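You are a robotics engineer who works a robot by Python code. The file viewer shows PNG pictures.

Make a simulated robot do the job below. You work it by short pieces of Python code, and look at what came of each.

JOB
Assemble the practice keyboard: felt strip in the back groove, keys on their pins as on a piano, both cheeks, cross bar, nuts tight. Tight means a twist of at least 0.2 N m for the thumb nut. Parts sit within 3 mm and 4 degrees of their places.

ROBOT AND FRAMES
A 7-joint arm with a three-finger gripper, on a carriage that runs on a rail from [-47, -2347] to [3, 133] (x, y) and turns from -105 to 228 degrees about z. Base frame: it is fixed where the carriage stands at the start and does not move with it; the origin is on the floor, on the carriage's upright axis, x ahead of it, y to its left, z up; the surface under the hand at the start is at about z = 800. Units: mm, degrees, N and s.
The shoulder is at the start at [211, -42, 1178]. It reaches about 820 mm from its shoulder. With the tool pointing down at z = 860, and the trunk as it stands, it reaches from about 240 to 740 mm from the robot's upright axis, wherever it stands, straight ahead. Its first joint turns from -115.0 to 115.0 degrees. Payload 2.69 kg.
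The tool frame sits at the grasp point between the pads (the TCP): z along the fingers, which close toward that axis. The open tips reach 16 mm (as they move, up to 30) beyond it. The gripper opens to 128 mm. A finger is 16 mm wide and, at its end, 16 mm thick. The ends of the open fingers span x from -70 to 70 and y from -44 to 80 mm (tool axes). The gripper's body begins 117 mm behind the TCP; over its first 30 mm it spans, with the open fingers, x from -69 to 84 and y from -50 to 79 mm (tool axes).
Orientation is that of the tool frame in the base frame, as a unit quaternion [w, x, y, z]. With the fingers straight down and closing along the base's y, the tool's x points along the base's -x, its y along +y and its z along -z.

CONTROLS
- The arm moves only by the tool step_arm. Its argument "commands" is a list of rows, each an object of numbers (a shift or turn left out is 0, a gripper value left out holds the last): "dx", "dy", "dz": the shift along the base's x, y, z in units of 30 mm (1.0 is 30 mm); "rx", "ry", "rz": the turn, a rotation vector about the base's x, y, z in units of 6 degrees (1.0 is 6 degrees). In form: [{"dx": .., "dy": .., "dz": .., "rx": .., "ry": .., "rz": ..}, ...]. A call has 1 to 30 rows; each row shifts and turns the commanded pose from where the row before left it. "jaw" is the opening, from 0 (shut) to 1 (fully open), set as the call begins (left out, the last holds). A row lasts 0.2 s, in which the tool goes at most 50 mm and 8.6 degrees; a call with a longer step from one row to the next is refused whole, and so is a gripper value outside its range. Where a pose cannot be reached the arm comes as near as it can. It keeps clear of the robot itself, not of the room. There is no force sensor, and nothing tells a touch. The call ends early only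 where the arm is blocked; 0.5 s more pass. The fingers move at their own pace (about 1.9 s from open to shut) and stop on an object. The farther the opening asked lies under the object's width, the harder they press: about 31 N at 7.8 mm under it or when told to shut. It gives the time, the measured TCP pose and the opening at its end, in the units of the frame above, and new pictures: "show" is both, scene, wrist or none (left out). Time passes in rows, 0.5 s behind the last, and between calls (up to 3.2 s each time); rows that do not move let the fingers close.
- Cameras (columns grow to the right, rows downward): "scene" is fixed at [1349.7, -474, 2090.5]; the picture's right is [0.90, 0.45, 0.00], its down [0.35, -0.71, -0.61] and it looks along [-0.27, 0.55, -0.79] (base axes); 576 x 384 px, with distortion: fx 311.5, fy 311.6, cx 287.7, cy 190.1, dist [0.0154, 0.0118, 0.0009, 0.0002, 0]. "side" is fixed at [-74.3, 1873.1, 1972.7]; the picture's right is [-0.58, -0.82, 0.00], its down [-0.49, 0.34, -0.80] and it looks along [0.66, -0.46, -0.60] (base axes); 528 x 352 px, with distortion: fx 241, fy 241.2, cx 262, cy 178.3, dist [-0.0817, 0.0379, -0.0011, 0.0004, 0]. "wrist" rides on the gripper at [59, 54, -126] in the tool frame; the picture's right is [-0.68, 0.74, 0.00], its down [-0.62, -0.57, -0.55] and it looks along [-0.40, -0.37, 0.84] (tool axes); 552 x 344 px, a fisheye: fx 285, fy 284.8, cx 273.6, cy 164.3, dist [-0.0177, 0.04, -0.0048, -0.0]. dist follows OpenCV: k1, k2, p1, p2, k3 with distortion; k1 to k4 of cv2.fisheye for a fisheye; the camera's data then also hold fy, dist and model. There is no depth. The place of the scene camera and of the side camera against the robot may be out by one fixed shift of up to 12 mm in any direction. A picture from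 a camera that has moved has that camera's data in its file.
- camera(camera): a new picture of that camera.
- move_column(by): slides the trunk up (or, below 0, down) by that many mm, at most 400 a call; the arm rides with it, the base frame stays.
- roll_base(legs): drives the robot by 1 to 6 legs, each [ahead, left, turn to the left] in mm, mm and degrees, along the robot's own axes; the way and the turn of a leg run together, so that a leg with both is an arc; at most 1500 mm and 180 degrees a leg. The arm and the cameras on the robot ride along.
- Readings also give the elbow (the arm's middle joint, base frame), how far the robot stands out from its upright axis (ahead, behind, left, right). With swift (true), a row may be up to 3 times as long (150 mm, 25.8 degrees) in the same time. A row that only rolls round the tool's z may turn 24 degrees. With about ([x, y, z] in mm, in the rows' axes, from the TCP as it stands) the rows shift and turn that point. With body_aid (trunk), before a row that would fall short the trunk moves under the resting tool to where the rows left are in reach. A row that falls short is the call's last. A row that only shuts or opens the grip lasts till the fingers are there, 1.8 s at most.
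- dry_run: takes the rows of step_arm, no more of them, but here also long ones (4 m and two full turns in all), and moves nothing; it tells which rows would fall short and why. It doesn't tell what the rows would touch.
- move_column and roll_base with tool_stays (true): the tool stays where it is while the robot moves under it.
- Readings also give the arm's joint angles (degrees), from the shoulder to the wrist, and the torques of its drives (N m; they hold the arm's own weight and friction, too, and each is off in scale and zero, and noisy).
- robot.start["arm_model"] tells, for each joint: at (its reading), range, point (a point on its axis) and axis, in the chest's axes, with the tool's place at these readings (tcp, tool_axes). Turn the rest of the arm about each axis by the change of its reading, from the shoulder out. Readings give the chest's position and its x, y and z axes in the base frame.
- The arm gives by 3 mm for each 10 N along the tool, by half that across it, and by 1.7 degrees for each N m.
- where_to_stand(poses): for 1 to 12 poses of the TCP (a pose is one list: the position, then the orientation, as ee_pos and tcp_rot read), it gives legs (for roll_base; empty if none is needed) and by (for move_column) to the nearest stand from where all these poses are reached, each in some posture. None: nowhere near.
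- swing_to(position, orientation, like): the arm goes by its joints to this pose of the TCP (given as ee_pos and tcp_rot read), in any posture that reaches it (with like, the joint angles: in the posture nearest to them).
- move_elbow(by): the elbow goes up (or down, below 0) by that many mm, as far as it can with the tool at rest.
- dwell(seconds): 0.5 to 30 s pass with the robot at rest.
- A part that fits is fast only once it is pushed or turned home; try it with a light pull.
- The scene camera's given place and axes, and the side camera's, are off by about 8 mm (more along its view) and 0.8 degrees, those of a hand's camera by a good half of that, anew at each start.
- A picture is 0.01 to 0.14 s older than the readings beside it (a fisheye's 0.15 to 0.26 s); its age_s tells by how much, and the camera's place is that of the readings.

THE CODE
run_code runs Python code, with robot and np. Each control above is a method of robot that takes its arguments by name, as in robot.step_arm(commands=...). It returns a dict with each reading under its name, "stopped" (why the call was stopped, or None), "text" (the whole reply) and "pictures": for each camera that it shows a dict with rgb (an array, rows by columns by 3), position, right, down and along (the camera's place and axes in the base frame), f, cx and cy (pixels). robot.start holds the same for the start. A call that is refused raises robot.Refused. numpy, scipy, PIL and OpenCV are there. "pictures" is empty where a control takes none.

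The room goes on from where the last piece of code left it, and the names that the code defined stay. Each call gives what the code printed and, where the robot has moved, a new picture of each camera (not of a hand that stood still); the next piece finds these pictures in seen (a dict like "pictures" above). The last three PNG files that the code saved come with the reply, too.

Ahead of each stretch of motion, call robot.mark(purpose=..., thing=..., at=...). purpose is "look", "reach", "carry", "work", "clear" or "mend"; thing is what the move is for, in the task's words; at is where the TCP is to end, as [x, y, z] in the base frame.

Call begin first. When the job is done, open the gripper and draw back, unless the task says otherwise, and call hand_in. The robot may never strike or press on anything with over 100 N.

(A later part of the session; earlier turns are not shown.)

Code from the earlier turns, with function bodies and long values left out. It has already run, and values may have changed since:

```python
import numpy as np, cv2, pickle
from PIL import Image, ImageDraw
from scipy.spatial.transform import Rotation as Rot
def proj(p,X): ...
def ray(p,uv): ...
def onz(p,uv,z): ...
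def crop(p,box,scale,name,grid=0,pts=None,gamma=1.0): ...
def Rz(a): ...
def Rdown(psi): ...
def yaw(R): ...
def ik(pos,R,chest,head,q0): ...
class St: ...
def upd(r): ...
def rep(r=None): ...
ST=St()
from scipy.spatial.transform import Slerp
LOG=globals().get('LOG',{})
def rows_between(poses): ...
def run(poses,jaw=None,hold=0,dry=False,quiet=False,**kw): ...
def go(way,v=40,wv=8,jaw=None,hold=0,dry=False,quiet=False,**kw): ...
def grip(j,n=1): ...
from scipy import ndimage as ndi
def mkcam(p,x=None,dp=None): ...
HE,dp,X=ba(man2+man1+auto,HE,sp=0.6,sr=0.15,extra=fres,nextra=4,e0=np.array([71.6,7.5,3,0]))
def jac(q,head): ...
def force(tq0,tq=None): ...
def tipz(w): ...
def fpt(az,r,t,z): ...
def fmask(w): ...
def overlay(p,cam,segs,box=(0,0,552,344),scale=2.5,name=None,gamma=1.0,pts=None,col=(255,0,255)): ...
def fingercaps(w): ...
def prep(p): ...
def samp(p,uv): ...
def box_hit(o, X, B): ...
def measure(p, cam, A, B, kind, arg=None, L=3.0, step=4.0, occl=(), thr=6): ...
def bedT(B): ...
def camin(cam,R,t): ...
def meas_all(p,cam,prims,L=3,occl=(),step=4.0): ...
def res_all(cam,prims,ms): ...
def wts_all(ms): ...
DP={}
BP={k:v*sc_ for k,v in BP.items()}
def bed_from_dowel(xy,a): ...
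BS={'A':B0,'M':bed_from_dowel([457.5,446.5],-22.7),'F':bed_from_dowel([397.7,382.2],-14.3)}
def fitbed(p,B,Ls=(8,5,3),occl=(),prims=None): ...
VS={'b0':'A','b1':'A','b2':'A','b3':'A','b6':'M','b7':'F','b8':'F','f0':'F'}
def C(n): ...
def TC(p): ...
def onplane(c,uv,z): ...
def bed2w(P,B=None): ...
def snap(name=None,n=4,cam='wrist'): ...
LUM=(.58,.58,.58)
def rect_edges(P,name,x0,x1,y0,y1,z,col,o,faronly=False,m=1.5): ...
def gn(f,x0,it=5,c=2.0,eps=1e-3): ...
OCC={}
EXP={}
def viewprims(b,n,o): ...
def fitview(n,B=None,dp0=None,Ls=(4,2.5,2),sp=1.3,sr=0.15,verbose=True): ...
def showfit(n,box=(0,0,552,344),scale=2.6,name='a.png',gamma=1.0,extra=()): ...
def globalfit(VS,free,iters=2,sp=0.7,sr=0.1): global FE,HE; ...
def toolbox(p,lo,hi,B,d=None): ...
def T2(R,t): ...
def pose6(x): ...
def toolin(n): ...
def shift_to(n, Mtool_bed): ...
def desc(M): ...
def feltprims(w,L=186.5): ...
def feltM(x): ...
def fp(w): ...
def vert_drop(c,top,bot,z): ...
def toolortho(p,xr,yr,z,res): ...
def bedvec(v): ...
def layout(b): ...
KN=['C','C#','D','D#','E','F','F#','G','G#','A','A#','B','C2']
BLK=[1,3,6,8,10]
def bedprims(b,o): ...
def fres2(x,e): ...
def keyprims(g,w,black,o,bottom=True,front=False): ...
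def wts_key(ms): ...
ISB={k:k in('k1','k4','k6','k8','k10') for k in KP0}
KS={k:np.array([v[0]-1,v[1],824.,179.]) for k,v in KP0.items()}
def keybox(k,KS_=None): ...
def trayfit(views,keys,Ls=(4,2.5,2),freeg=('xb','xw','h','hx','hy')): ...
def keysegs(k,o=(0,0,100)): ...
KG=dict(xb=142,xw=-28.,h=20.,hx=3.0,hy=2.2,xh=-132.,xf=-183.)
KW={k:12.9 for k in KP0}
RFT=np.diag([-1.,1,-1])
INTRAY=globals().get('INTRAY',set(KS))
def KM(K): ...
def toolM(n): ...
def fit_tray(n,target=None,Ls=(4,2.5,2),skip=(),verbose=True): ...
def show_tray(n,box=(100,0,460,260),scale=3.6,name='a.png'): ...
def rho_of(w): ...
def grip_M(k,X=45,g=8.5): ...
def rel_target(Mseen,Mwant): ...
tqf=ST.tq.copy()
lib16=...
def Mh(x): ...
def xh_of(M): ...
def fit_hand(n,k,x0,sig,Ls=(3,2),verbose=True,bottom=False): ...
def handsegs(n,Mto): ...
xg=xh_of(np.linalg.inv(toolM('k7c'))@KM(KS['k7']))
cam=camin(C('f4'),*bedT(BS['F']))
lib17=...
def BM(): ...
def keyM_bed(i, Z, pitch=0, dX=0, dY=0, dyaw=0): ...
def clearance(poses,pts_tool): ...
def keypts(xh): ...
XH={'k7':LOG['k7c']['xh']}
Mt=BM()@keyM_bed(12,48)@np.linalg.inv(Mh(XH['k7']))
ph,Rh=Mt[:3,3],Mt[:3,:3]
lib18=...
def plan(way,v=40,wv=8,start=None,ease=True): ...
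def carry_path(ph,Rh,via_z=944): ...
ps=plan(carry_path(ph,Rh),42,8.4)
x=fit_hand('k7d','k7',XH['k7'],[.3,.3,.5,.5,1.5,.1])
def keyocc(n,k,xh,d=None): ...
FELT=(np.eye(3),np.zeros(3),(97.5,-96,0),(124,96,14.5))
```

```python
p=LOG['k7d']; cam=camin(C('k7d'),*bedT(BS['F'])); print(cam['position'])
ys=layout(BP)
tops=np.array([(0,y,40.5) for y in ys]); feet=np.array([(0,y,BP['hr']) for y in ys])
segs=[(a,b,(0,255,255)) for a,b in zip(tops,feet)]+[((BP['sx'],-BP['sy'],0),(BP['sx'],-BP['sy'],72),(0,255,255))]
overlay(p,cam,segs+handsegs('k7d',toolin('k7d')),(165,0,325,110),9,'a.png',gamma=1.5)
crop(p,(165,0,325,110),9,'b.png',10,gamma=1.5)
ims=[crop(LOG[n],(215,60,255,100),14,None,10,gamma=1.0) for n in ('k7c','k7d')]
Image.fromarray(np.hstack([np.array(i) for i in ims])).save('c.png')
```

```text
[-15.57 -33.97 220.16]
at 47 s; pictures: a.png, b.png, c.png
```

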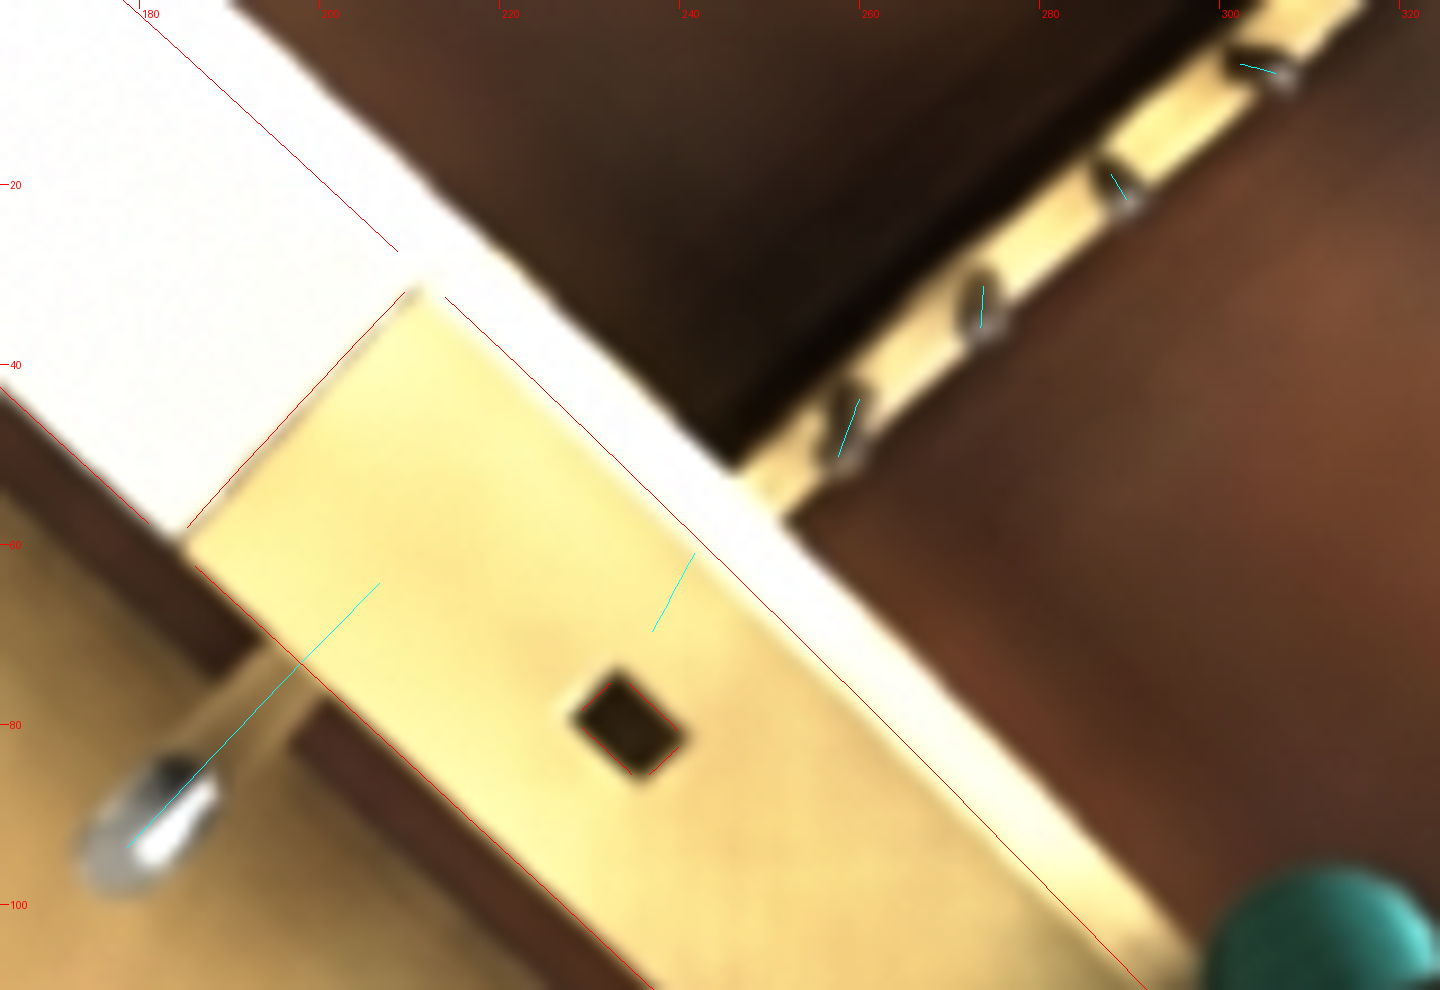

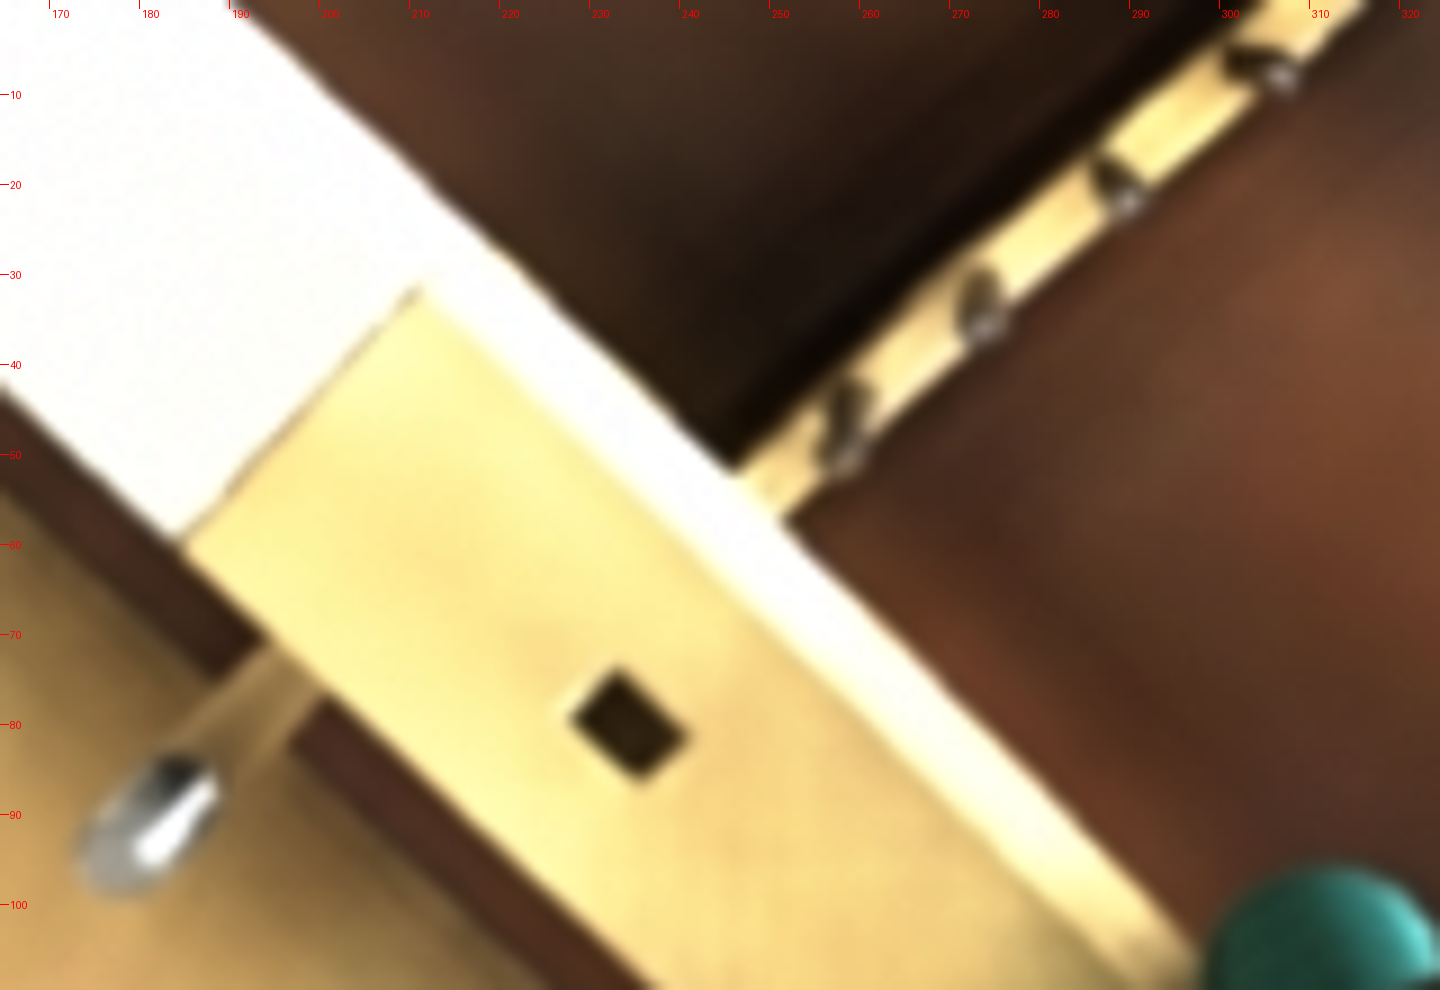

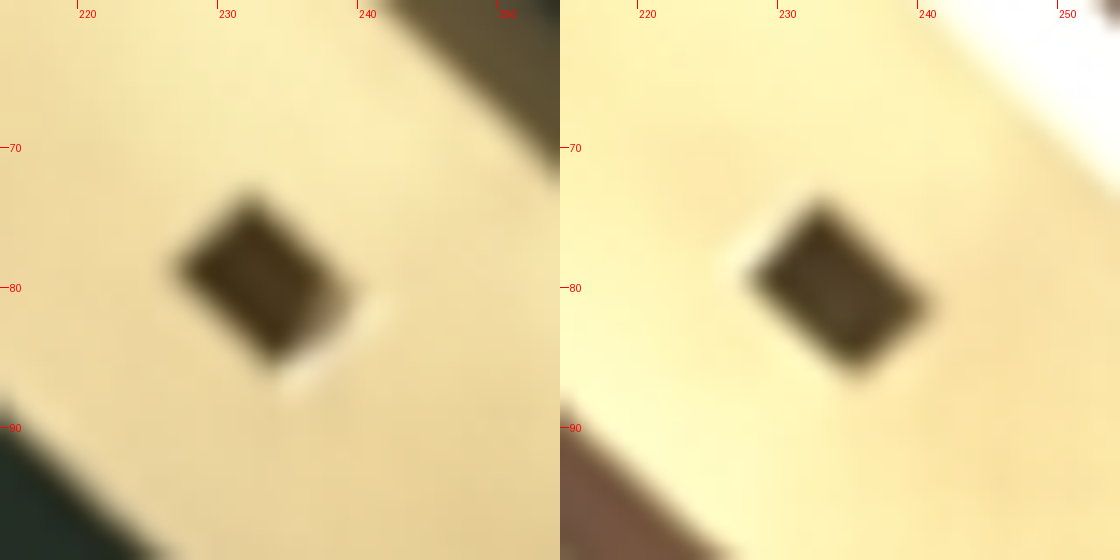

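```python
lib19=r'''
_measure0=globals().get('_measure0',measure)
def measure(p,cam,A,B,kind,arg=None,L=3.0,step=4.0,occl=(),thr=6):
    if kind!='foot': return _measure0(p,cam,A,B,kind,arg,L,step,occl,thr)
    A=np.array(A,float); o=cam['position']; prep(p)
    ends=A+np.array([[0,-5.5,0],[0,0,0],[0,5.5,0]]); U=proj(cam,ends)
    if (U[:,0]<3).any() or (U[:,0]>548).any() or (U[:,1]<2).any() or (U[:,1]>340).any(): return None
    ui=np.round(U).astype(int)
    if p['mask'][ui[:,1],ui[:,0]].any() or any(box_hit(o,ends,Bx).any() for Bx in occl): return None
    if abs(o[1]-A[1])>0.3*(o[2]-A[2]) and abs(o[0])<abs(o[1]-A[1]): return None
    st=.2; X,Y=np.meshgrid(np.arange(-4,4.01,st),np.arange(-9,9.01,st)); G=np.stack([X,Y,0*X],-1)+A
    D=o-G; D/=D[...,2:]; rel=(G-A)[...,:2]; h=np.clip(-(rel*D[...,:2]).sum(-1)/np.maximum((D[...,:2]**2).sum(-1),1e-9),0,26.5)
    m=(np.linalg.norm(rel+D[...,:2]*h[...,None],axis=-1)>1.7)&(np.abs(X)<2.7); m=ndi.gaussian_filter(m.astype(float),0.7/st)
    I=samp(p,proj(cam,G))[...,:2].mean(-1); ix=np.abs(X[0])<=1.6; iy=np.where(np.abs(Y[:,0])<=5)[0]
    a=I[iy][:,ix]; a=a-a.mean(0); ss=np.arange(-12,13); sc=[]
    for s in ss:
        b=m[iy-s][:,ix]; b=b-b.mean(0); sc.append((a*b).sum()/np.sqrt((a*a).sum()*(b*b).sum()+1e-9))
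    sc=np.array(sc); k=sc.argmax()
    if k in(0,len(ss)-1) or sc[k]<0.75: return None
    s=(ss[k]+0.5*(sc[k-1]-sc[k+1])/(sc[k-1]-2*sc[k]+sc[k+1]))*st
    u=proj(cam,A+[0,s,0]); N=U[2]-U[0]; N/=np.linalg.norm(N)
    return np.array([[0,*u,*N,100.]]*4)
def withfelt(P,b,o):
    for k in list(P):
        if k[:2] in('g0','g1') and k!='g1B': del P[k]
        if k[0]=='P' and k[1:].isdigit():
            A=P[k][0]; v=o-np.array(A)
            P['F'+k[1:]]=((0,A[1],b['hr']),(0,A[1],40),'foot',None)
            if np.hypot(v[0],v[1])<0.35*v[2] or abs(v[0])<0.5*abs(v[1]): del P[k]
    f=lambda x,y:(x-np.radians(b['fa'])*y,y,b['fz'])
    P['feltF']=(f(b['fx0'],b['fy0']+3),f(b['fx0'],b['fy1']-3),'edge',((1,0,0),(.9,.2,.2)))
    P['feltB']=(f(b['fx1'],b['fy0']+3),f(b['fx1'],b['fy1']-3),'edge',((-1,0,0),(.3,-.7,-.5)))
    P['feltN']=(f(b['fx0']+2,b['fy0']),f(b['fx1']-2,b['fy0']),'edge',((0,1,0),(.75,-.4,-.2)))
    P['feltX']=(f(b['fx0']+2,b['fy1']),f(b['fx1']-2,b['fy1']),'edge',((0,-1,0),(.75,-.4,-.2)))
    return P
FELT=(np.eye(3),np.zeros(3),(99,-93,0),(121.5,93,12))
'''
open('lib19.py','w').write(lib19); exec(lib19)
cam=camin(C('k7d'),*bedT(BS['F'])); print(onz(cam,[(484,23),(494,47),(353,133),(360,150)],13))
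cam=camin(C('f9'),*bedT(BS['F'])); print(onz(cam,[(231,47.5),(202,77.5)],13))
BP.update(fx0=98.7,fx1=122.2,fy0=-94.5,fy1=93.,fz=13.,fa=0.)
EXP['k7d']=withfelt; EXP['f9']=withfelt
OCC['k7d']=[keyocc('k7d','k7',x),FELT]; OCC['f9']=[FELT]
fitview('k7d',dp0=DP['k7d'],Ls=(3,2)); VS['k7d']='F'
free=[k for k in BP if not (k[0]=='y')]
HE_before=HE.copy()
globalfit(VS,free,2)
fitview('k7d',dp0=DP['k7d'],Ls=(2,2)); print({k:(len(v),res_all(camin(C('k7d'),*bedT(BS['F'])),LOG['k7d']['prims'],{k:v}).mean().round(2)) for k,v in LOG['k7d']['ms'].items()})
showfit('k7d',(150,0,552,220),3.6)
```

```text
[[ 97.69  93.08  13.  ]
 [122.12  92.84  13.  ]
 [104.04 -57.44  13.  ]
 [121.88 -62.17  13.  ]]
[[ 98.3  -94.03  13.  ]
 [122.1  -94.11  13.  ]]
k7d dp [ 0.46  1.    1.58  0.01  0.12 -0.49] sd [0.12 0.14 0.18] n 284 mad 0.2
HE [ 2.49 -1.54 -1.26  0.44  0.5   0.01] [0.25 0.25 0.84 0.04 0.05 0.06] FE [71.74  7.72  2.92  0.41 23.6  30.71  0.69]
{'A': [704.31, 531.74, 814.16, -29.33], 'F': [557.6, 453.82, 814.16, -13.79], 'M': [624.89, 495.34, 814.16, -21.77]} sd z 0.89
b0 [-1.03  0.72  0.13  0.03 -0.1  -0.04]
b1 [0.4  0.5  0.32 0.06 0.06 0.09]
b2 [ 0.07 -0.73  0.58 -0.08  0.06 -0.06]
b3 [ 0.57 -0.49 -0.36 -0.02  0.    0.02]
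b6 [-0.    0.    0.64  0.03 -0.06  0.  ]
b7 [ 0.51 -0.56 -0.    0.06 -0.05  0.13]
b8 [ 0.1   0.57 -0.68  0.02  0.03 -0.07]
f0 [-0.78  0.07  0.21 -0.    0.07  0.1 ]
f2 [-0.06 -0.97 -0.88 -0.08  0.1   0.07]
f4 [ 0.79  0.26 -0.78  0.02  0.11  0.11]
f5 [-1.03  0.85 -0.02  0.05  0.04  0.06]
f7 [ 0.78 -1.14 -0.44 -0.04 -0.12 -0.02]
f9 [-0.55  0.34  0.57  0.1  -0.08 -0.05]
k7d [ 0.25  0.57  0.73  0.04 -0.06 -0.32]
xw -155.13(0.24) pitch 23.57(0.04) xb -108.00(0.18) hf 3.99(0.13) gx0 -170.30(0.26) gx1 -91.76(0.16) gy 94.59(0.17) hr 13.40(0.13) ry 94.31(0.18) g0 94.90(0.17) g1 124.91(0.22) hg 5.65(0.09) sx -17.06(0.07) sy 107.56(0.18) dx0 -137.28(0.24) dx1 102.15(0.32) px0 -188.19(0.34) px1 151.19(0.28) py 124.73(0.22) rw 2.51(0.03) gw 3.00(0.03) fx0 98.92(0.25) fx1 121.98(0.30) fy0 -94.53(0.19) fy1 94.71(0.36) fz 11.36(0.44) fa -0.00(0.07)
k7d dp [ 0.25  0.59  0.78  0.04 -0.04 -0.34] sd [0.12 0.13 0.17] n 291 mad 0.11
{'plB': (45, np.float64(-0.01)), 'plN': (48, np.float64(0.11)), 'plX': (12, np.float64(-0.02)), 'railF': (18, np.float64(0.62)), 'railB': (20, np.float64(-0.55)), 'g1B': (41, np.float64(-0.04)), 'studN': (2, np.float64(-0.07)), 'd1X': (2, np.float64(0.09)), 'F8': (4, np.float64(-0.43)), 'F9': (4, np.float64(-0.01)), 'F10': (4, np.float64(0.33)), 'F11': (4, np.float64(0.61)), 'feltF': (41, np.float64(-0.1)), 'feltB': (41, np.float64(0.11)), 'feltX': (5, np.float64(-0.02))}
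at 47 s; pictures: a.png
```

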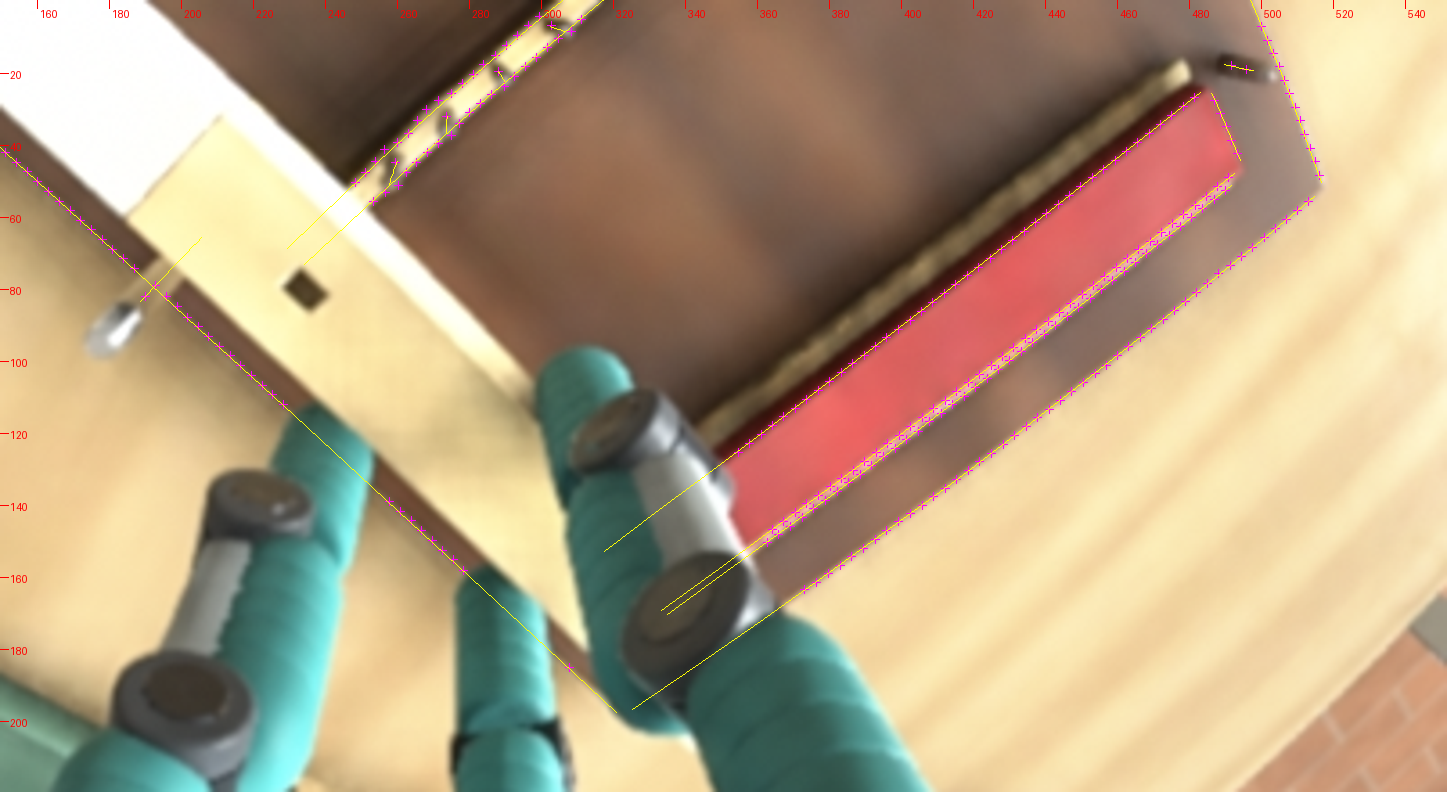

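```python
lib20=r'''
def hand_at_bed(n,k,verbose=True):
    x0=XH[k].copy(); x0[0]-=0.35
    p=prep(LOG[n]); c=TC(p); x=x0.copy(); sig=np.array([.25,.3,.25,.3,.6,.08])
    for L in (3,2):
        M=Mh(x); cam=camin(c,M[:3,:3],M[:3,3]); pr=keyprims(KG,KW[k],ISB[k],cam['position'],False)
        pr={a:v for a,v in pr.items() if a[0]!='L' and a!='wb'}
        ms=meas_all(p,cam,pr,L); w=wts_key(ms)
        def f(x): M=Mh(x); return res_all(camin(c,M[:3,:3],M[:3,3]),pr,ms)*w/0.5,(x-x0)/sig
        x,Cv=gn(f,x,4,c=1.5)
    p['hms']=ms; p['hpr']=pr; p['xh']=x
    if verbose: print(n,'in hand',x,'change',x-XH[k],'mad %.2f'%np.median(np.abs(f(x)[0]*.5)),{a:len(v) for a,v in ms.items()})
    return x
PLACED=globals().get('PLACED',{})
def placed_boxes():
    out=[]
    for i,k in PLACED.items():
        y=layout(BP)[i]; w=KW[k]/2+.5
        out.append((np.eye(3),np.zeros(3),(-184,y-w,13),(142,y+w,35)))
        if ISB[k]: out.append((np.eye(3),np.zeros(3),(-132,y-w,13),(-28,y+w,46)))
    return out
def look_bed(n,k,i,dp0=None,new=True):
    if new: snap(n)
    x=hand_at_bed(n,k); EXP[n]=withfelt; d=np.zeros(6) if dp0 is None else dp0
    OCC[n]=[keyocc(n,k,x,d),FELT]+placed_boxes(); fitview(n,dp0=d,verbose=False)
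    OCC[n]=[keyocc(n,k,x,DP[n]),FELT]+placed_boxes(); fitview(n,dp0=DP[n],Ls=(2,2))
    return key_state(n,i)
def key_state(n,i):
    M=toolin(n)@Mh(LOG[n]['xh']); y=layout(BP)[i]; xf=BP['xb'] if i in BLK else BP['xw']
    hb=M@[0,0,-20,1]; fb=M@[xf,0,-20,1]; e=Rot.from_matrix(M[:3,:3]).as_euler('ZYX',degrees=True)
    print('  %s: hole underside dX %.2f dY %.2f Z %.2f | front dY %.2f Z %.2f | yaw %.2f nose-down %.2f roll %.2f'%(KN[i],hb[0],hb[1]-y,hb[2],fb[1]-y,fb[2],e[0],-e[1],e[2]))
    return M
def bed_target(n,Mkey):
    return shift_to(n,Mkey@np.linalg.inv(Mh(LOG[n]['xh'])))
'''
open('lib20.py','w').write(lib20); exec(lib20)
XH['k7']=fit_hand('k7c','k7',xg,[1,1,.15,.15,.15,.3])
look_bed('k7d','k7',12,DP['k7d'],new=False)
pt,Rt=bed_target('k7d',keyM_bed(12,44.5)); print(pt-ST.p)
go([(pt+[0,0,2],Rt),(pt,Rt)],v=3,hold=1)
look_bed('k7e','k7',12); tqf=ST.tq.copy()
```

```text
k7c in hand [44.39  5.81 22.26 -0.17 -0.21 -0.04] sd [0.06 0.05 0.14 0.14 0.14 0.07] mad 0.06 {'L0': 28, 'Lw': 8, 'R0': 21, 'R1': 6, 'Rw': 19, 'wb': 8, 'h0': 1, 'h1': 1, 'h2': 1, 'h3': 1}
k7d in hand [43.89  5.96 22.27 -0.18 -0.33 -0.04] change [-0.49  0.15  0.01 -0.01 -0.12  0.  ] mad 0.01 {'R0': 21, 'R1': 7, 'Rw': 19, 'h0': 1, 'h1': 1, 'h2': 1, 'h3': 1}
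k7d dp [ 0.26  0.6   0.79  0.04 -0.03 -0.34] sd [0.12 0.13 0.17] n 289 mad 0.1
  C2: hole underside dX 0.40 dY 3.04 Z 49.20 | front dY 3.39 Z 49.32 | yaw -0.13 nose-down -0.05 roll 0.52
[-1.02 -2.39 -4.61]
t 48.6 p [579.7, 355.8, 898.1] yaw 166.33 z-axis [-0.62 -0.39] w 34.5 stop None
   q [-10.1, 25.6, 40.1, 87.6, -17.0, 61.9, 10.9] tq [-1.53, 1.79, -16.22, -5.76, -0.09, -0.17, -0.08] base [2.4, 130.3, 29.0] chest z 1097.1
   err [ 0.52 -0.61 -1.09] [-0.26  0.24 -0.24]
k7e in hand [43.88  5.96 22.28 -0.18 -0.34 -0.04] change [-0.51  0.15  0.02 -0.01 -0.12  0.01] mad 0.03 {'R0': 21, 'R1': 7, 'Rw': 19, 'h0': 1, 'h1': 1, 'h2': 1, 'h3': 1}
k7e dp [0.82 0.22 1.44 0.01 0.11 0.13] sd [0.11 0.13 0.17] n 293 mad 0.2
  C2: hole underside dX 0.54 dY -1.01 Z 43.79 | front dY -1.78 Z 44.41 | yaw 0.29 nose-down -0.23 roll -0.34
at 49 s; pictures: scene, wrist, side
```

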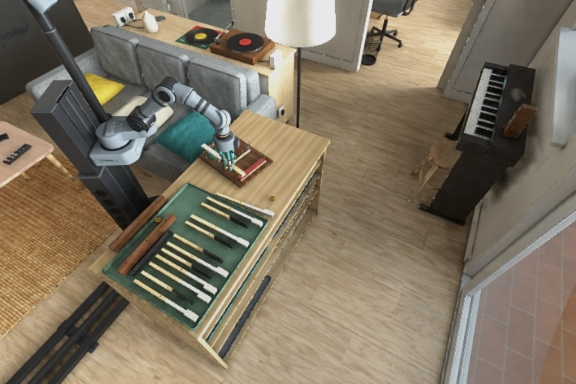

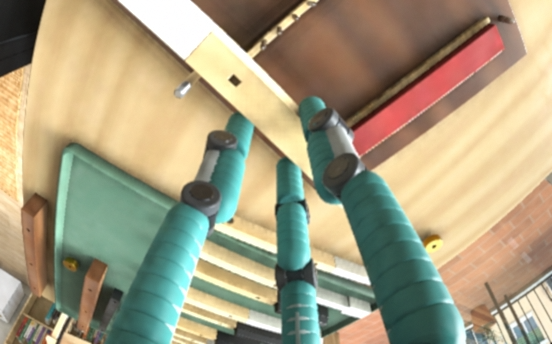

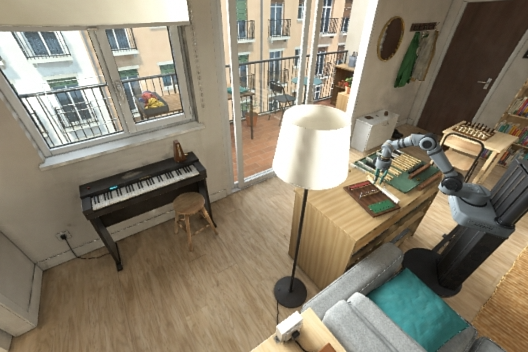

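```python
lib21=r'''
def cmd_apply(rows):
    for r in rows:
        ST.cp=ST.cp+30*np.array([r.get('dx',0),r.get('dy',0),r.get('dz',0)])
        ST.cR=Rot.from_rotvec(np.radians(6*np.array([r.get('rx',0),r.get('ry',0),r.get('rz',0)]))).as_matrix()@ST.cR
def run(poses,jaw=None,hold=0,dry=False,quiet=False,**kw):
    rows=rows_between(poses)+[dict(dx=0.)]*hold
    if dry:
        print(len(rows),'rows:',robot.dry_run(commands=rows[:30])['text']); return
    for i in range(0,len(rows),30):
        a=dict(commands=rows[i:i+30],**kw)
        if jaw is not None: a['jaw']=float(jaw)
        r=upd(robot.step_arm(**a)); cmd_apply(rows[i:i+30])
        if r['stopped']: break
    if not quiet or r['stopped']:
        rep(r); print('   reading-cmd',ST.p-ST.cp,np.degrees(Rot.from_matrix(ST.R@ST.cR.T).as_rotvec()))
    if r['stopped']: print(r['text']); raise RuntimeError('stopped')
    return r
ERR=globals().get('ERR',{})
def note_err(n):
    M=toolM(n); e=np.r_[M[:3,3]-ST.cp,np.degrees(Rot.from_matrix(M[:3,:3]@ST.cR.T).as_rotvec())]
    ERR[n]=(e,ST.q.copy()); print('  seen-cmd',e); return e
'''
open('lib21.py','w').write(lib21); exec(lib21)
M=toolM('k7e'); ST.cp=M[:3,3].copy(); ST.cR=M[:3,:3].copy(); note_err('k7e')
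pt,Rt=bed_target('k7e',keyM_bed(12,44)); print(pt-ST.p)
go([(pt,Rt)],v=3,hold=1)
look_bed('k7f','k7',12); note_err('k7f');
```

```text
seen-cmd [0. 0. 0. 0. 0. 0.]
[-0.58  0.69  0.35]
t 49.2 p [578.1, 356.1, 900.7] yaw 166.33 z-axis [-0.13 -0.1 ] w 34.5 stop None
   q [-10.4, 26.1, 39.4, 88.7, -16.5, 60.7, 11.1] tq [-1.39, 1.97, -15.96, -5.83, -0.01, -0.22, -0.16] base [2.4, 130.3, 29.0] chest z 1097.1
   reading-cmd [-1.16 -1.38  0.5 ] [-0.   -0.24  0.16]
k7f in hand [43.88  5.96 22.28 -0.18 -0.33 -0.04] change [-0.51  0.15  0.02 -0.01 -0.11  0.  ] mad 0.06 {'R0': 21, 'R1': 7, 'Rw': 19, 'h0': 1, 'h1': 1, 'h2': 1, 'h3': 1}
k7f dp [1.44 0.3  0.89 0.04 0.07 0.1 ] sd [0.11 0.13 0.18] n 287 mad 0.11
  C2: hole underside dX 0.13 dY -0.35 Z 44.30 | front dY -1.12 Z 43.48 | yaw 0.29 nose-down 0.31 roll 0.01
  seen-cmd [-0.1  -0.12  0.54 -0.07 -0.31  0.28]
at 49 s; pictures: scene, wrist, side
```

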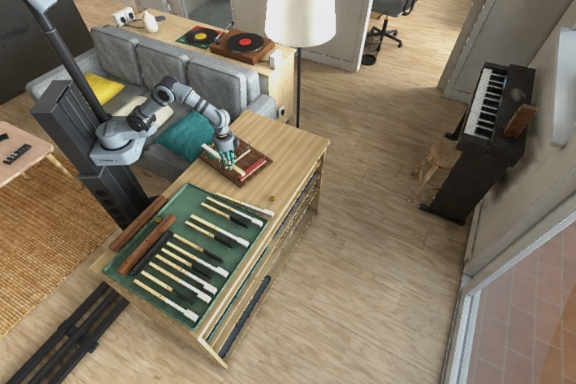

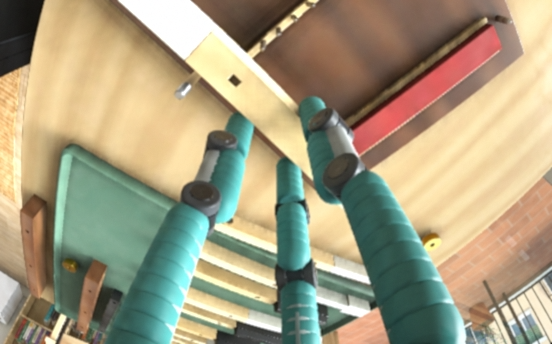

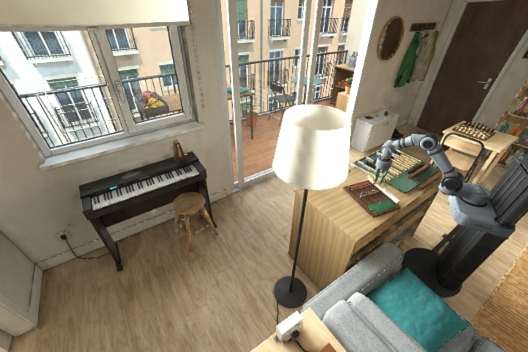

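```python
lib22=r'''
_plan0=globals().get('_plan0',plan)
def plan(way,v=40,wv=8,start=None,ease=True):
    return _plan0(way,v,wv,start if start is not None else (ST.cp,ST.cR),ease)
RM=np.r_[[.5**2]*3,[.23**2]*3]
def kal(e,Rm=None):
    K=ST.P/(ST.P+(RM if Rm is None else Rm)); ST.P=ST.P*(1-K); d=K*e
    ST.cp=ST.cp+d[:3]; ST.cR=Rot.from_rotvec(np.radians(d[3:])).as_matrix()@ST.cR
def see(n):
    e=note_err(n); kal(e)
def loosen(mm=.3,deg=.05): ST.P=ST.P+np.r_[[mm**2]*3,[deg**2]*3]
def bed_pose(n,Mkey):
    M=BM()@Mkey@np.linalg.inv(Mh(LOG[n]['xh'])); return M[:3,3],M[:3,:3]
'''
open('lib22.py','w').write(lib22); exec(lib22)
ST.P=RM.copy(); kal(ERR['k7f'][0]); kal(np.array([-0.3,1.1,0.7,0.27,-0.3,-0.29])-ERR['k7f'][0]/2)
pt,Rt=bed_pose('k7f',keyM_bed(12,36.5)); print(pt-ST.cp,np.degrees(Rot.from_matrix(Rt@ST.cR.T).as_rotvec()))
tqf=(LOG['k7e']['tq']+LOG['k7f']['tq']+LOG['k7d']['tq'])/3
go([(np.r_[pt[:2],ST.cp[2]-1],Rt,1),(pt,Rt,2.5)],hold=1); print(force(tqf))
look_bed('k7g','k7',12); note_err('k7g');
crop(LOG['k7g'],(165,20,325,130),6,'a.png',10)
```

```text
[ 0.13 -0.32 -7.91] [-0.07  0.19  0.  ]
t 50.7 p [578.1, 357.3, 891.6] yaw 166.22 z-axis [-0.23  0.03] w 34.5 stop None
   q [-10.7, 26.4, 40.3, 89.2, -15.9, 59.2, 11.5] tq [-0.41, 1.33, -15.82, -6.07, -0.24, -0.13, -0.18] base [2.4, 130.3, 29.0] chest z 1097.1
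   reading-cmd [-1.16 -0.18 -1.1 ] [ 0.12 -0.13  0.05]
[-0.13 -0.88  0.28]
k7g in hand [43.9   5.96 22.28 -0.18 -0.36 -0.03] change [-0.48  0.15  0.02 -0.01 -0.15  0.01] mad 0.02 {'R0': 21, 'R1': 7, 'Rw': 19, 'h0': 1, 'h1': 1, 'h2': 1, 'h3': 1}
k7g dp [ 0.78  0.75  0.39  0.07 -0.05  0.13] sd [0.09 0.12 0.17] n 292 mad 0.2
  C2: hole underside dX -0.93 dY -0.17 Z 36.33 | front dY -0.78 Z 35.54 | yaw 0.22 nose-down 0.29 roll 0.12
  seen-cmd [-1.08  0.17  0.01  0.05 -0.28  0.23]
at 51 s; pictures: scene, wrist, side, a.png
```

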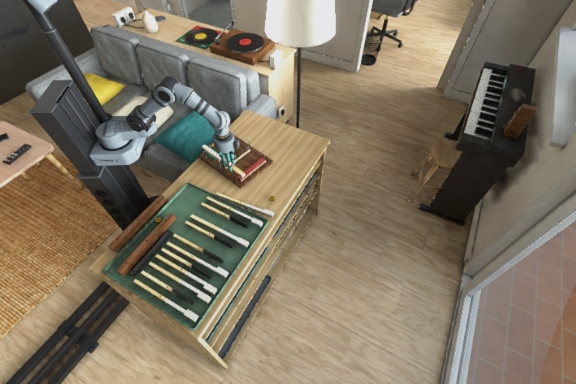

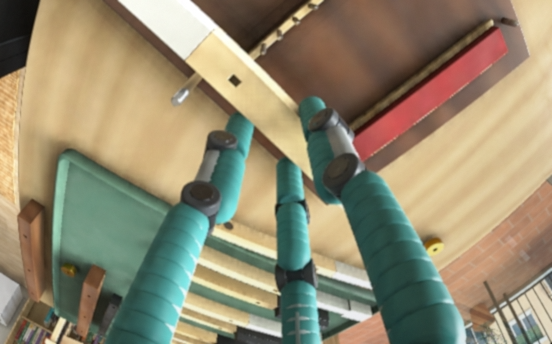

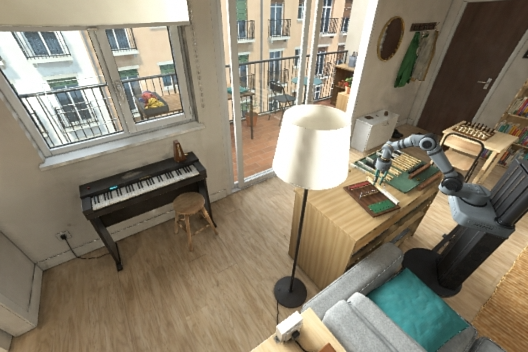

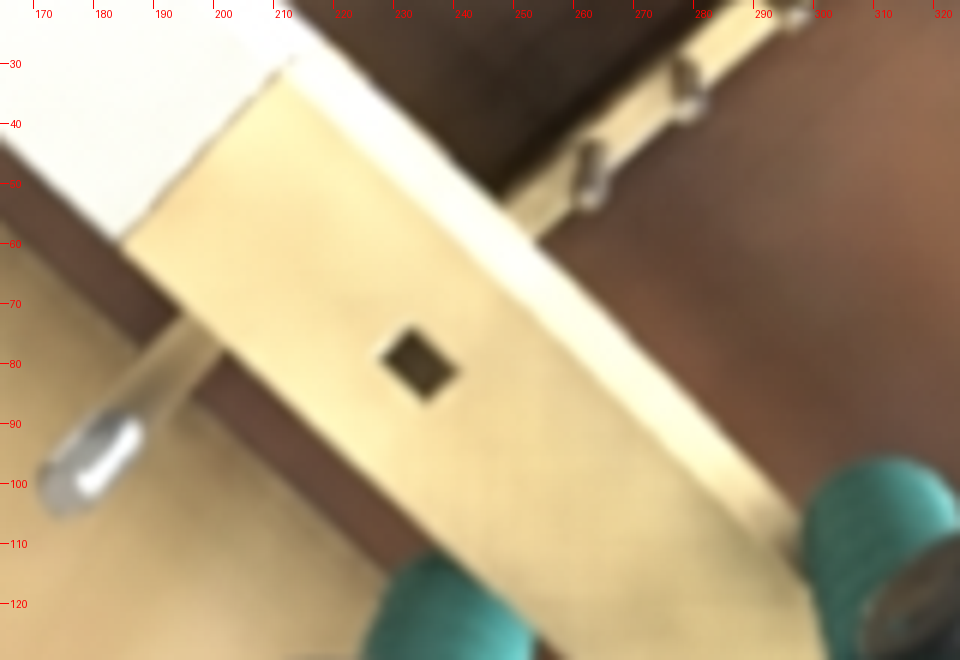

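```python
def see(n,gain=0.7):
    e=note_err(n); d=e*gain
    ST.cp=ST.cp+d[:3]; ST.cR=Rot.from_rotvec(np.radians(d[3:])).as_matrix()@ST.cR
see('k7g')
p1,R1=bed_pose('k7g',keyM_bed(12,29,2.5,0.4)); p2,R2=bed_pose('k7g',keyM_bed(12,21.5,2.5,0.4))
go([(p1,R1,4),(p2,R2,2.5)],wv=1.5,hold=1); print(force(tqf))
look_bed('k7h','k7',12); note_err('k7h');
crop(LOG['k7h'],(165,20,325,130),6,'a.png',10)
```

```text
seen-cmd [-1.08  0.17  0.01  0.05 -0.28  0.23]
t 52.2 p [578.5, 357.3, 879.2] yaw 165.76 z-axis [ 1.85 -0.92] w 34.5 stop None
   q [-15.8, 32.3, 41.5, 90.4, -16.2, 54.1, 13.9] tq [-1.45, 2.11, -15.75, -5.54, -0.09, -0.27, -0.07] base [2.4, 130.3, 29.0] chest z 1098.0
   reading-cmd [ 0.63 -0.52 -0.36] [-0.23  0.18 -0.42]
[ 0.22 -0.26 -1.4 ]
k7h in hand [43.89  5.95 22.27 -0.17 -0.31 -0.04] change [-0.5   0.13  0.01 -0.   -0.1   0.  ] mad 0.01 {'R0': 21, 'R1': 7, 'Rw': 19, 'h0': 1, 'h1': 1, 'h2': 1, 'h3': 1}
k7h dp [ 0.05  1.29  0.88 -0.    0.18  0.23] sd [0.07 0.1  0.15] n 302 mad 0.2
  C2: hole underside dX 0.92 dY -0.16 Z 22.90 | front dY 0.36 Z 16.95 | yaw -0.19 nose-down 2.20 roll -0.31
  seen-cmd [ 0.66 -0.22  1.24 -0.24  0.32 -0.21]
at 52 s; pictures: scene, wrist, side, a.png
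```

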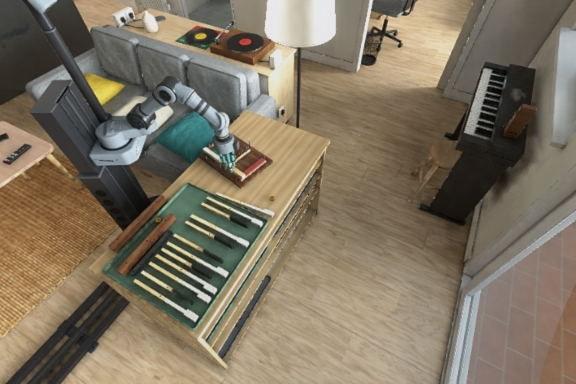

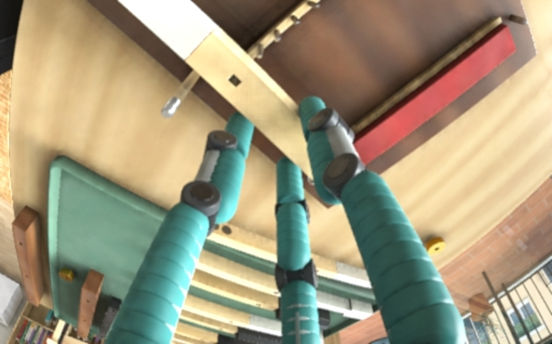

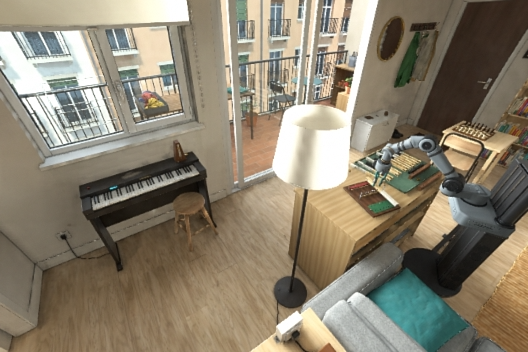

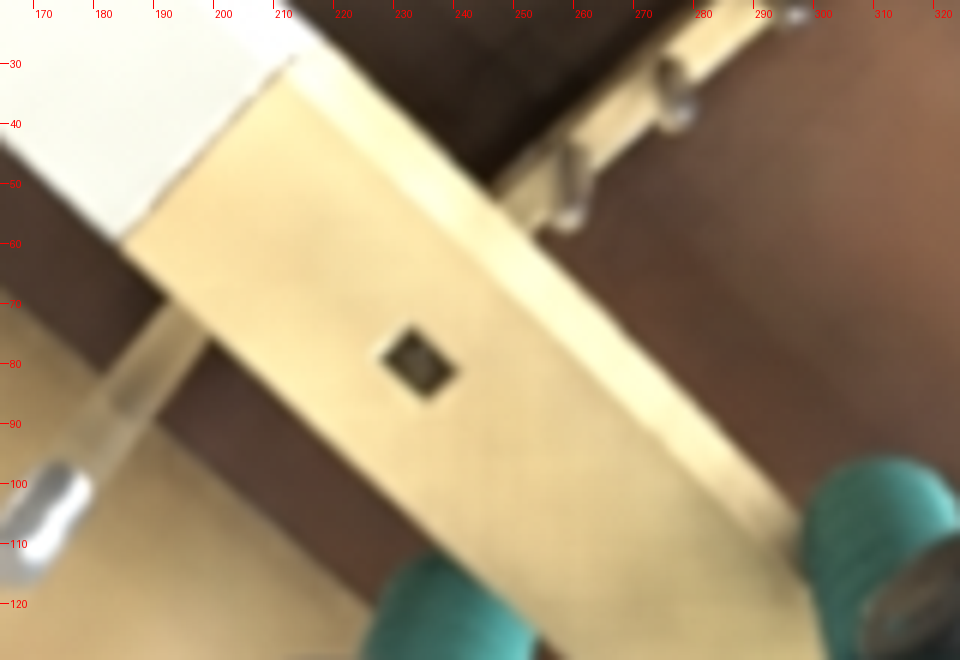

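```python
see('k7h',0.4)
p1,R1=bed_pose('k7h',keyM_bed(12,14.5,0.3,0))
go([(p1,R1,2.2)],wv=1.0,hold=1); print(force(tqf))
look_bed('k7i','k7',12); note_err('k7i');
```

```text
seen-cmd [ 0.66 -0.22  1.24 -0.24  0.32 -0.21]
t 53.7 p [578.7, 357.6, 872.0] yaw 165.99 z-axis [ 0.31 -0.27] w 34.5 stop None
   q [-14.4, 31.3, 43.6, 88.6, -15.3, 55.5, 12.0] tq [-1.56, 1.83, -16.59, -5.64, -0.12, -0.18, -0.09] base [2.4, 130.3, 29.0] chest z 1098.0
   reading-cmd [-0.35  0.05  1.07] [-0.1  -0.37 -0.18]
[-0.23 -0.31  0.55]
k7i in hand [44.02  5.91 22.27 -0.17 -0.34 -0.04] change [-0.37  0.1   0.01  0.   -0.13  0.01] mad 0.01 {'R0': 21, 'R1': 7, 'Rw': 19, 'h0': 1, 'h1': 1, 'h2': 1, 'h3': 1}
k7i dp [ 0.02 -0.11  0.84  0.02  0.18  0.15] sd [0.06 0.1  0.14] n 310 mad 0.2
  C2: hole underside dX 0.99 dY -0.27 Z 15.29 | front dY -0.45 Z 13.64 | yaw 0.06 nose-down 0.61 roll -0.11
  seen-cmd [ 0.86 -0.33  1.01 -0.17 -0.24  0.06]
at 54 s; pictures: scene, wrist, side
```

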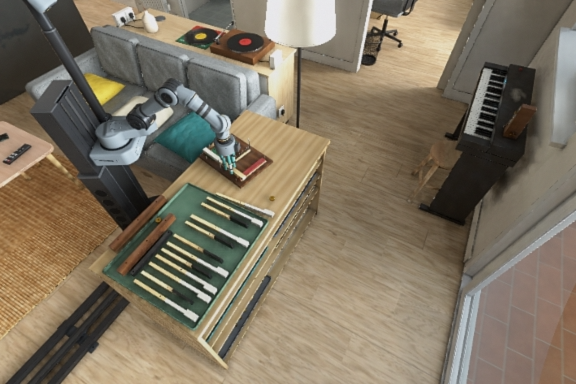

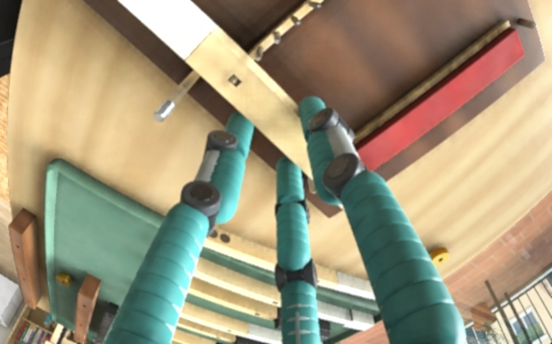

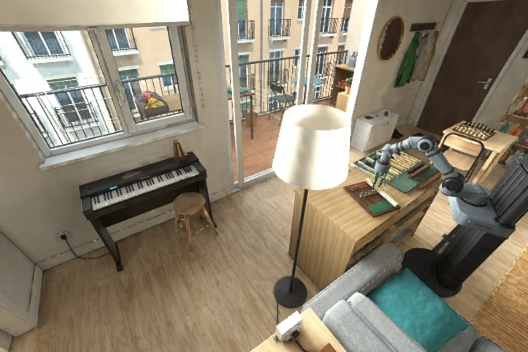

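```python
see('k7i',0.4)
robot.mark(purpose='clear',thing='key top C',at=(ST.p+[0,0,50]).tolist())
grip(45/128)
lib23=r'''
def seated(n,k,i,new=True):
    if new: snap(n)
    PLACED[i]=k; EXP[n]=withfelt; OCC[n]=[FELT]+placed_boxes(); fitview(n,verbose=False)
    p=prep(LOG[n]); cb=camin(C(n),*bedT(BS['F'])); x0=np.array([0,layout(BP)[i],BP['hr']+20,0,0.6,0]); x=x0.copy()
    for L in (3,2):
        R,t=pose6(x); cam=camin(cb,R,t); pr=keyprims(KG,KW[k],ISB[k],cam['position'],False); pr={a:v for a,v in pr.items() if a[0]=='h' or a in('back','wb')}
        pr['Lb']=((-100,KW[k]/2,-20),(90,KW[k]/2,-20),'edge',((0,0,1),LUM))
        ms=meas_all(p,cam,pr,L); w=wts_key(ms)
        def f(x): return res_all(camin(cb,*pose6(x)),pr,ms)*w/0.4,(x-x0)/np.array([1.5,.6,2,.3,1,.2])
        x,Cv=gn(f,x,4,c=1.5)
    print('  seated',KN[i],x-x0,{a:len(v) for a,v in ms.items()})
    R,t=pose6(x0); segs=[(R@np.array(v[0])+t,R@np.array(v[1])+t,(255,0,0)) for v in keyprims(KG,KW[k],ISB[k],cam['position'],True).values()]
    return overlay(p,cb,segs,(100,0,440,240),4,'a.png')
def reach_ok(pos,psi,y,head,cz=1097):
    best=None
    for q7 in (-100,20,140):
        qq,e=ik(pos,Rdown(psi),[y*0.02,y,cz],head,np.array([0,10,55,60,-20,70,q7*1.]))
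        if best is None or e<best[1]-1e-2: best=(qq,e)
    return 'q4 %d q7 %d e %.1f'%(best[0][3],best[0][6],best[1])
'''
open('lib23.py','w').write(lib23); exec(lib23)
INTRAY.discard('k7'); seated('k7j','k7',12)
def bedgrip(i,z): 
    M=BM()@keyM_bed(i,44)@np.linalg.inv(grip_M('k3')); return [M[0,3],M[1,3],z]
def traygrip(k,z):
    M=KM(KS[k])@np.linalg.inv(grip_M(k)); return [M[0,3],M[1,3],z]
for y,hd,ks,iss in ((20,8,('k2','k1','k4','k11'),(11,10,9,8)),(85,10,('k6','k5','k3'),(7,6,5,4)),(130,29,('k8','k9','k10','k12'),(3,2,1,0))):
    print(y,hd,[(k,reach_ok(traygrip(k,885),-1,y,hd)) for k in ks]); print('    ',[(KN[i],reach_ok(bedgrip(i,944),166,y,hd)) for i in iss])
```

```text
seen-cmd [ 0.86 -0.33  1.01 -0.17 -0.24  0.06]
t 54.3 p [580.7, 355.4, 871.1] yaw 165.99 z-axis [ 0.31 -0.27] w 44.9 stop None
   q [-14.4, 31.3, 43.7, 88.6, -15.2, 55.4, 12.1] tq [-1.08, 1.52, -16.23, -5.76, -0.05, -0.12, -0.15] base [2.4, 130.3, 29.0] chest z 1098.0
  seated C2 [ 1.17 -0.21 -0.72 -0.11 -0.18  0.01] {'wb': 8, 'h0': 1, 'h1': 1, 'h2': 1, 'h3': 1, 'Lb': 37}
20 8 [('k2', 'q4 40 q7 123 e 0.0'), ('k1', 'q4 28 q7 119 e 0.0'), ('k4', 'q4 51 q7 131 e 0.0'), ('k11', 'q4 58 q7 163 e 0.0')]
     [('B', 'q4 55 q7 17 e 0.0'), ('A#', 'q4 49 q7 17 e 0.0'), ('A', 'q4 42 q7 17 e 0.0'), ('G#', 'q4 32 q7 15 e 0.0')]
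85 10 [('k6', 'q4 52 q7 132 e 0.0'), ('k5', 'q4 46 q7 127 e 0.0'), ('k3', 'q4 32 q7 121 e 0.0')]
     [('G', 'q4 53 q7 15 e 0.0'), ('F#', 'q4 48 q7 15 e 0.0'), ('F', 'q4 40 q7 14 e 0.0'), ('E', 'q4 30 q7 13 e 0.0')]
130 29 [('k8', 'q4 47 q7 131 e 0.0'), ('k9', 'q4 50 q7 135 e 0.0'), ('k10', 'q4 54 q7 143 e 0.0'), ('k12', 'q4 47 q7 152 e 0.0')]
     [('D#', 'q4 44 q7 10 e 0.0'), ('D', 'q4 37 q7 10 e 0.0'), ('C#', 'q4 25 q7 9 e 0.0'), ('C', 'q4 15 q7 7 e 4.7')]
at 54 s; pictures: scene, wrist, side, a.png
```

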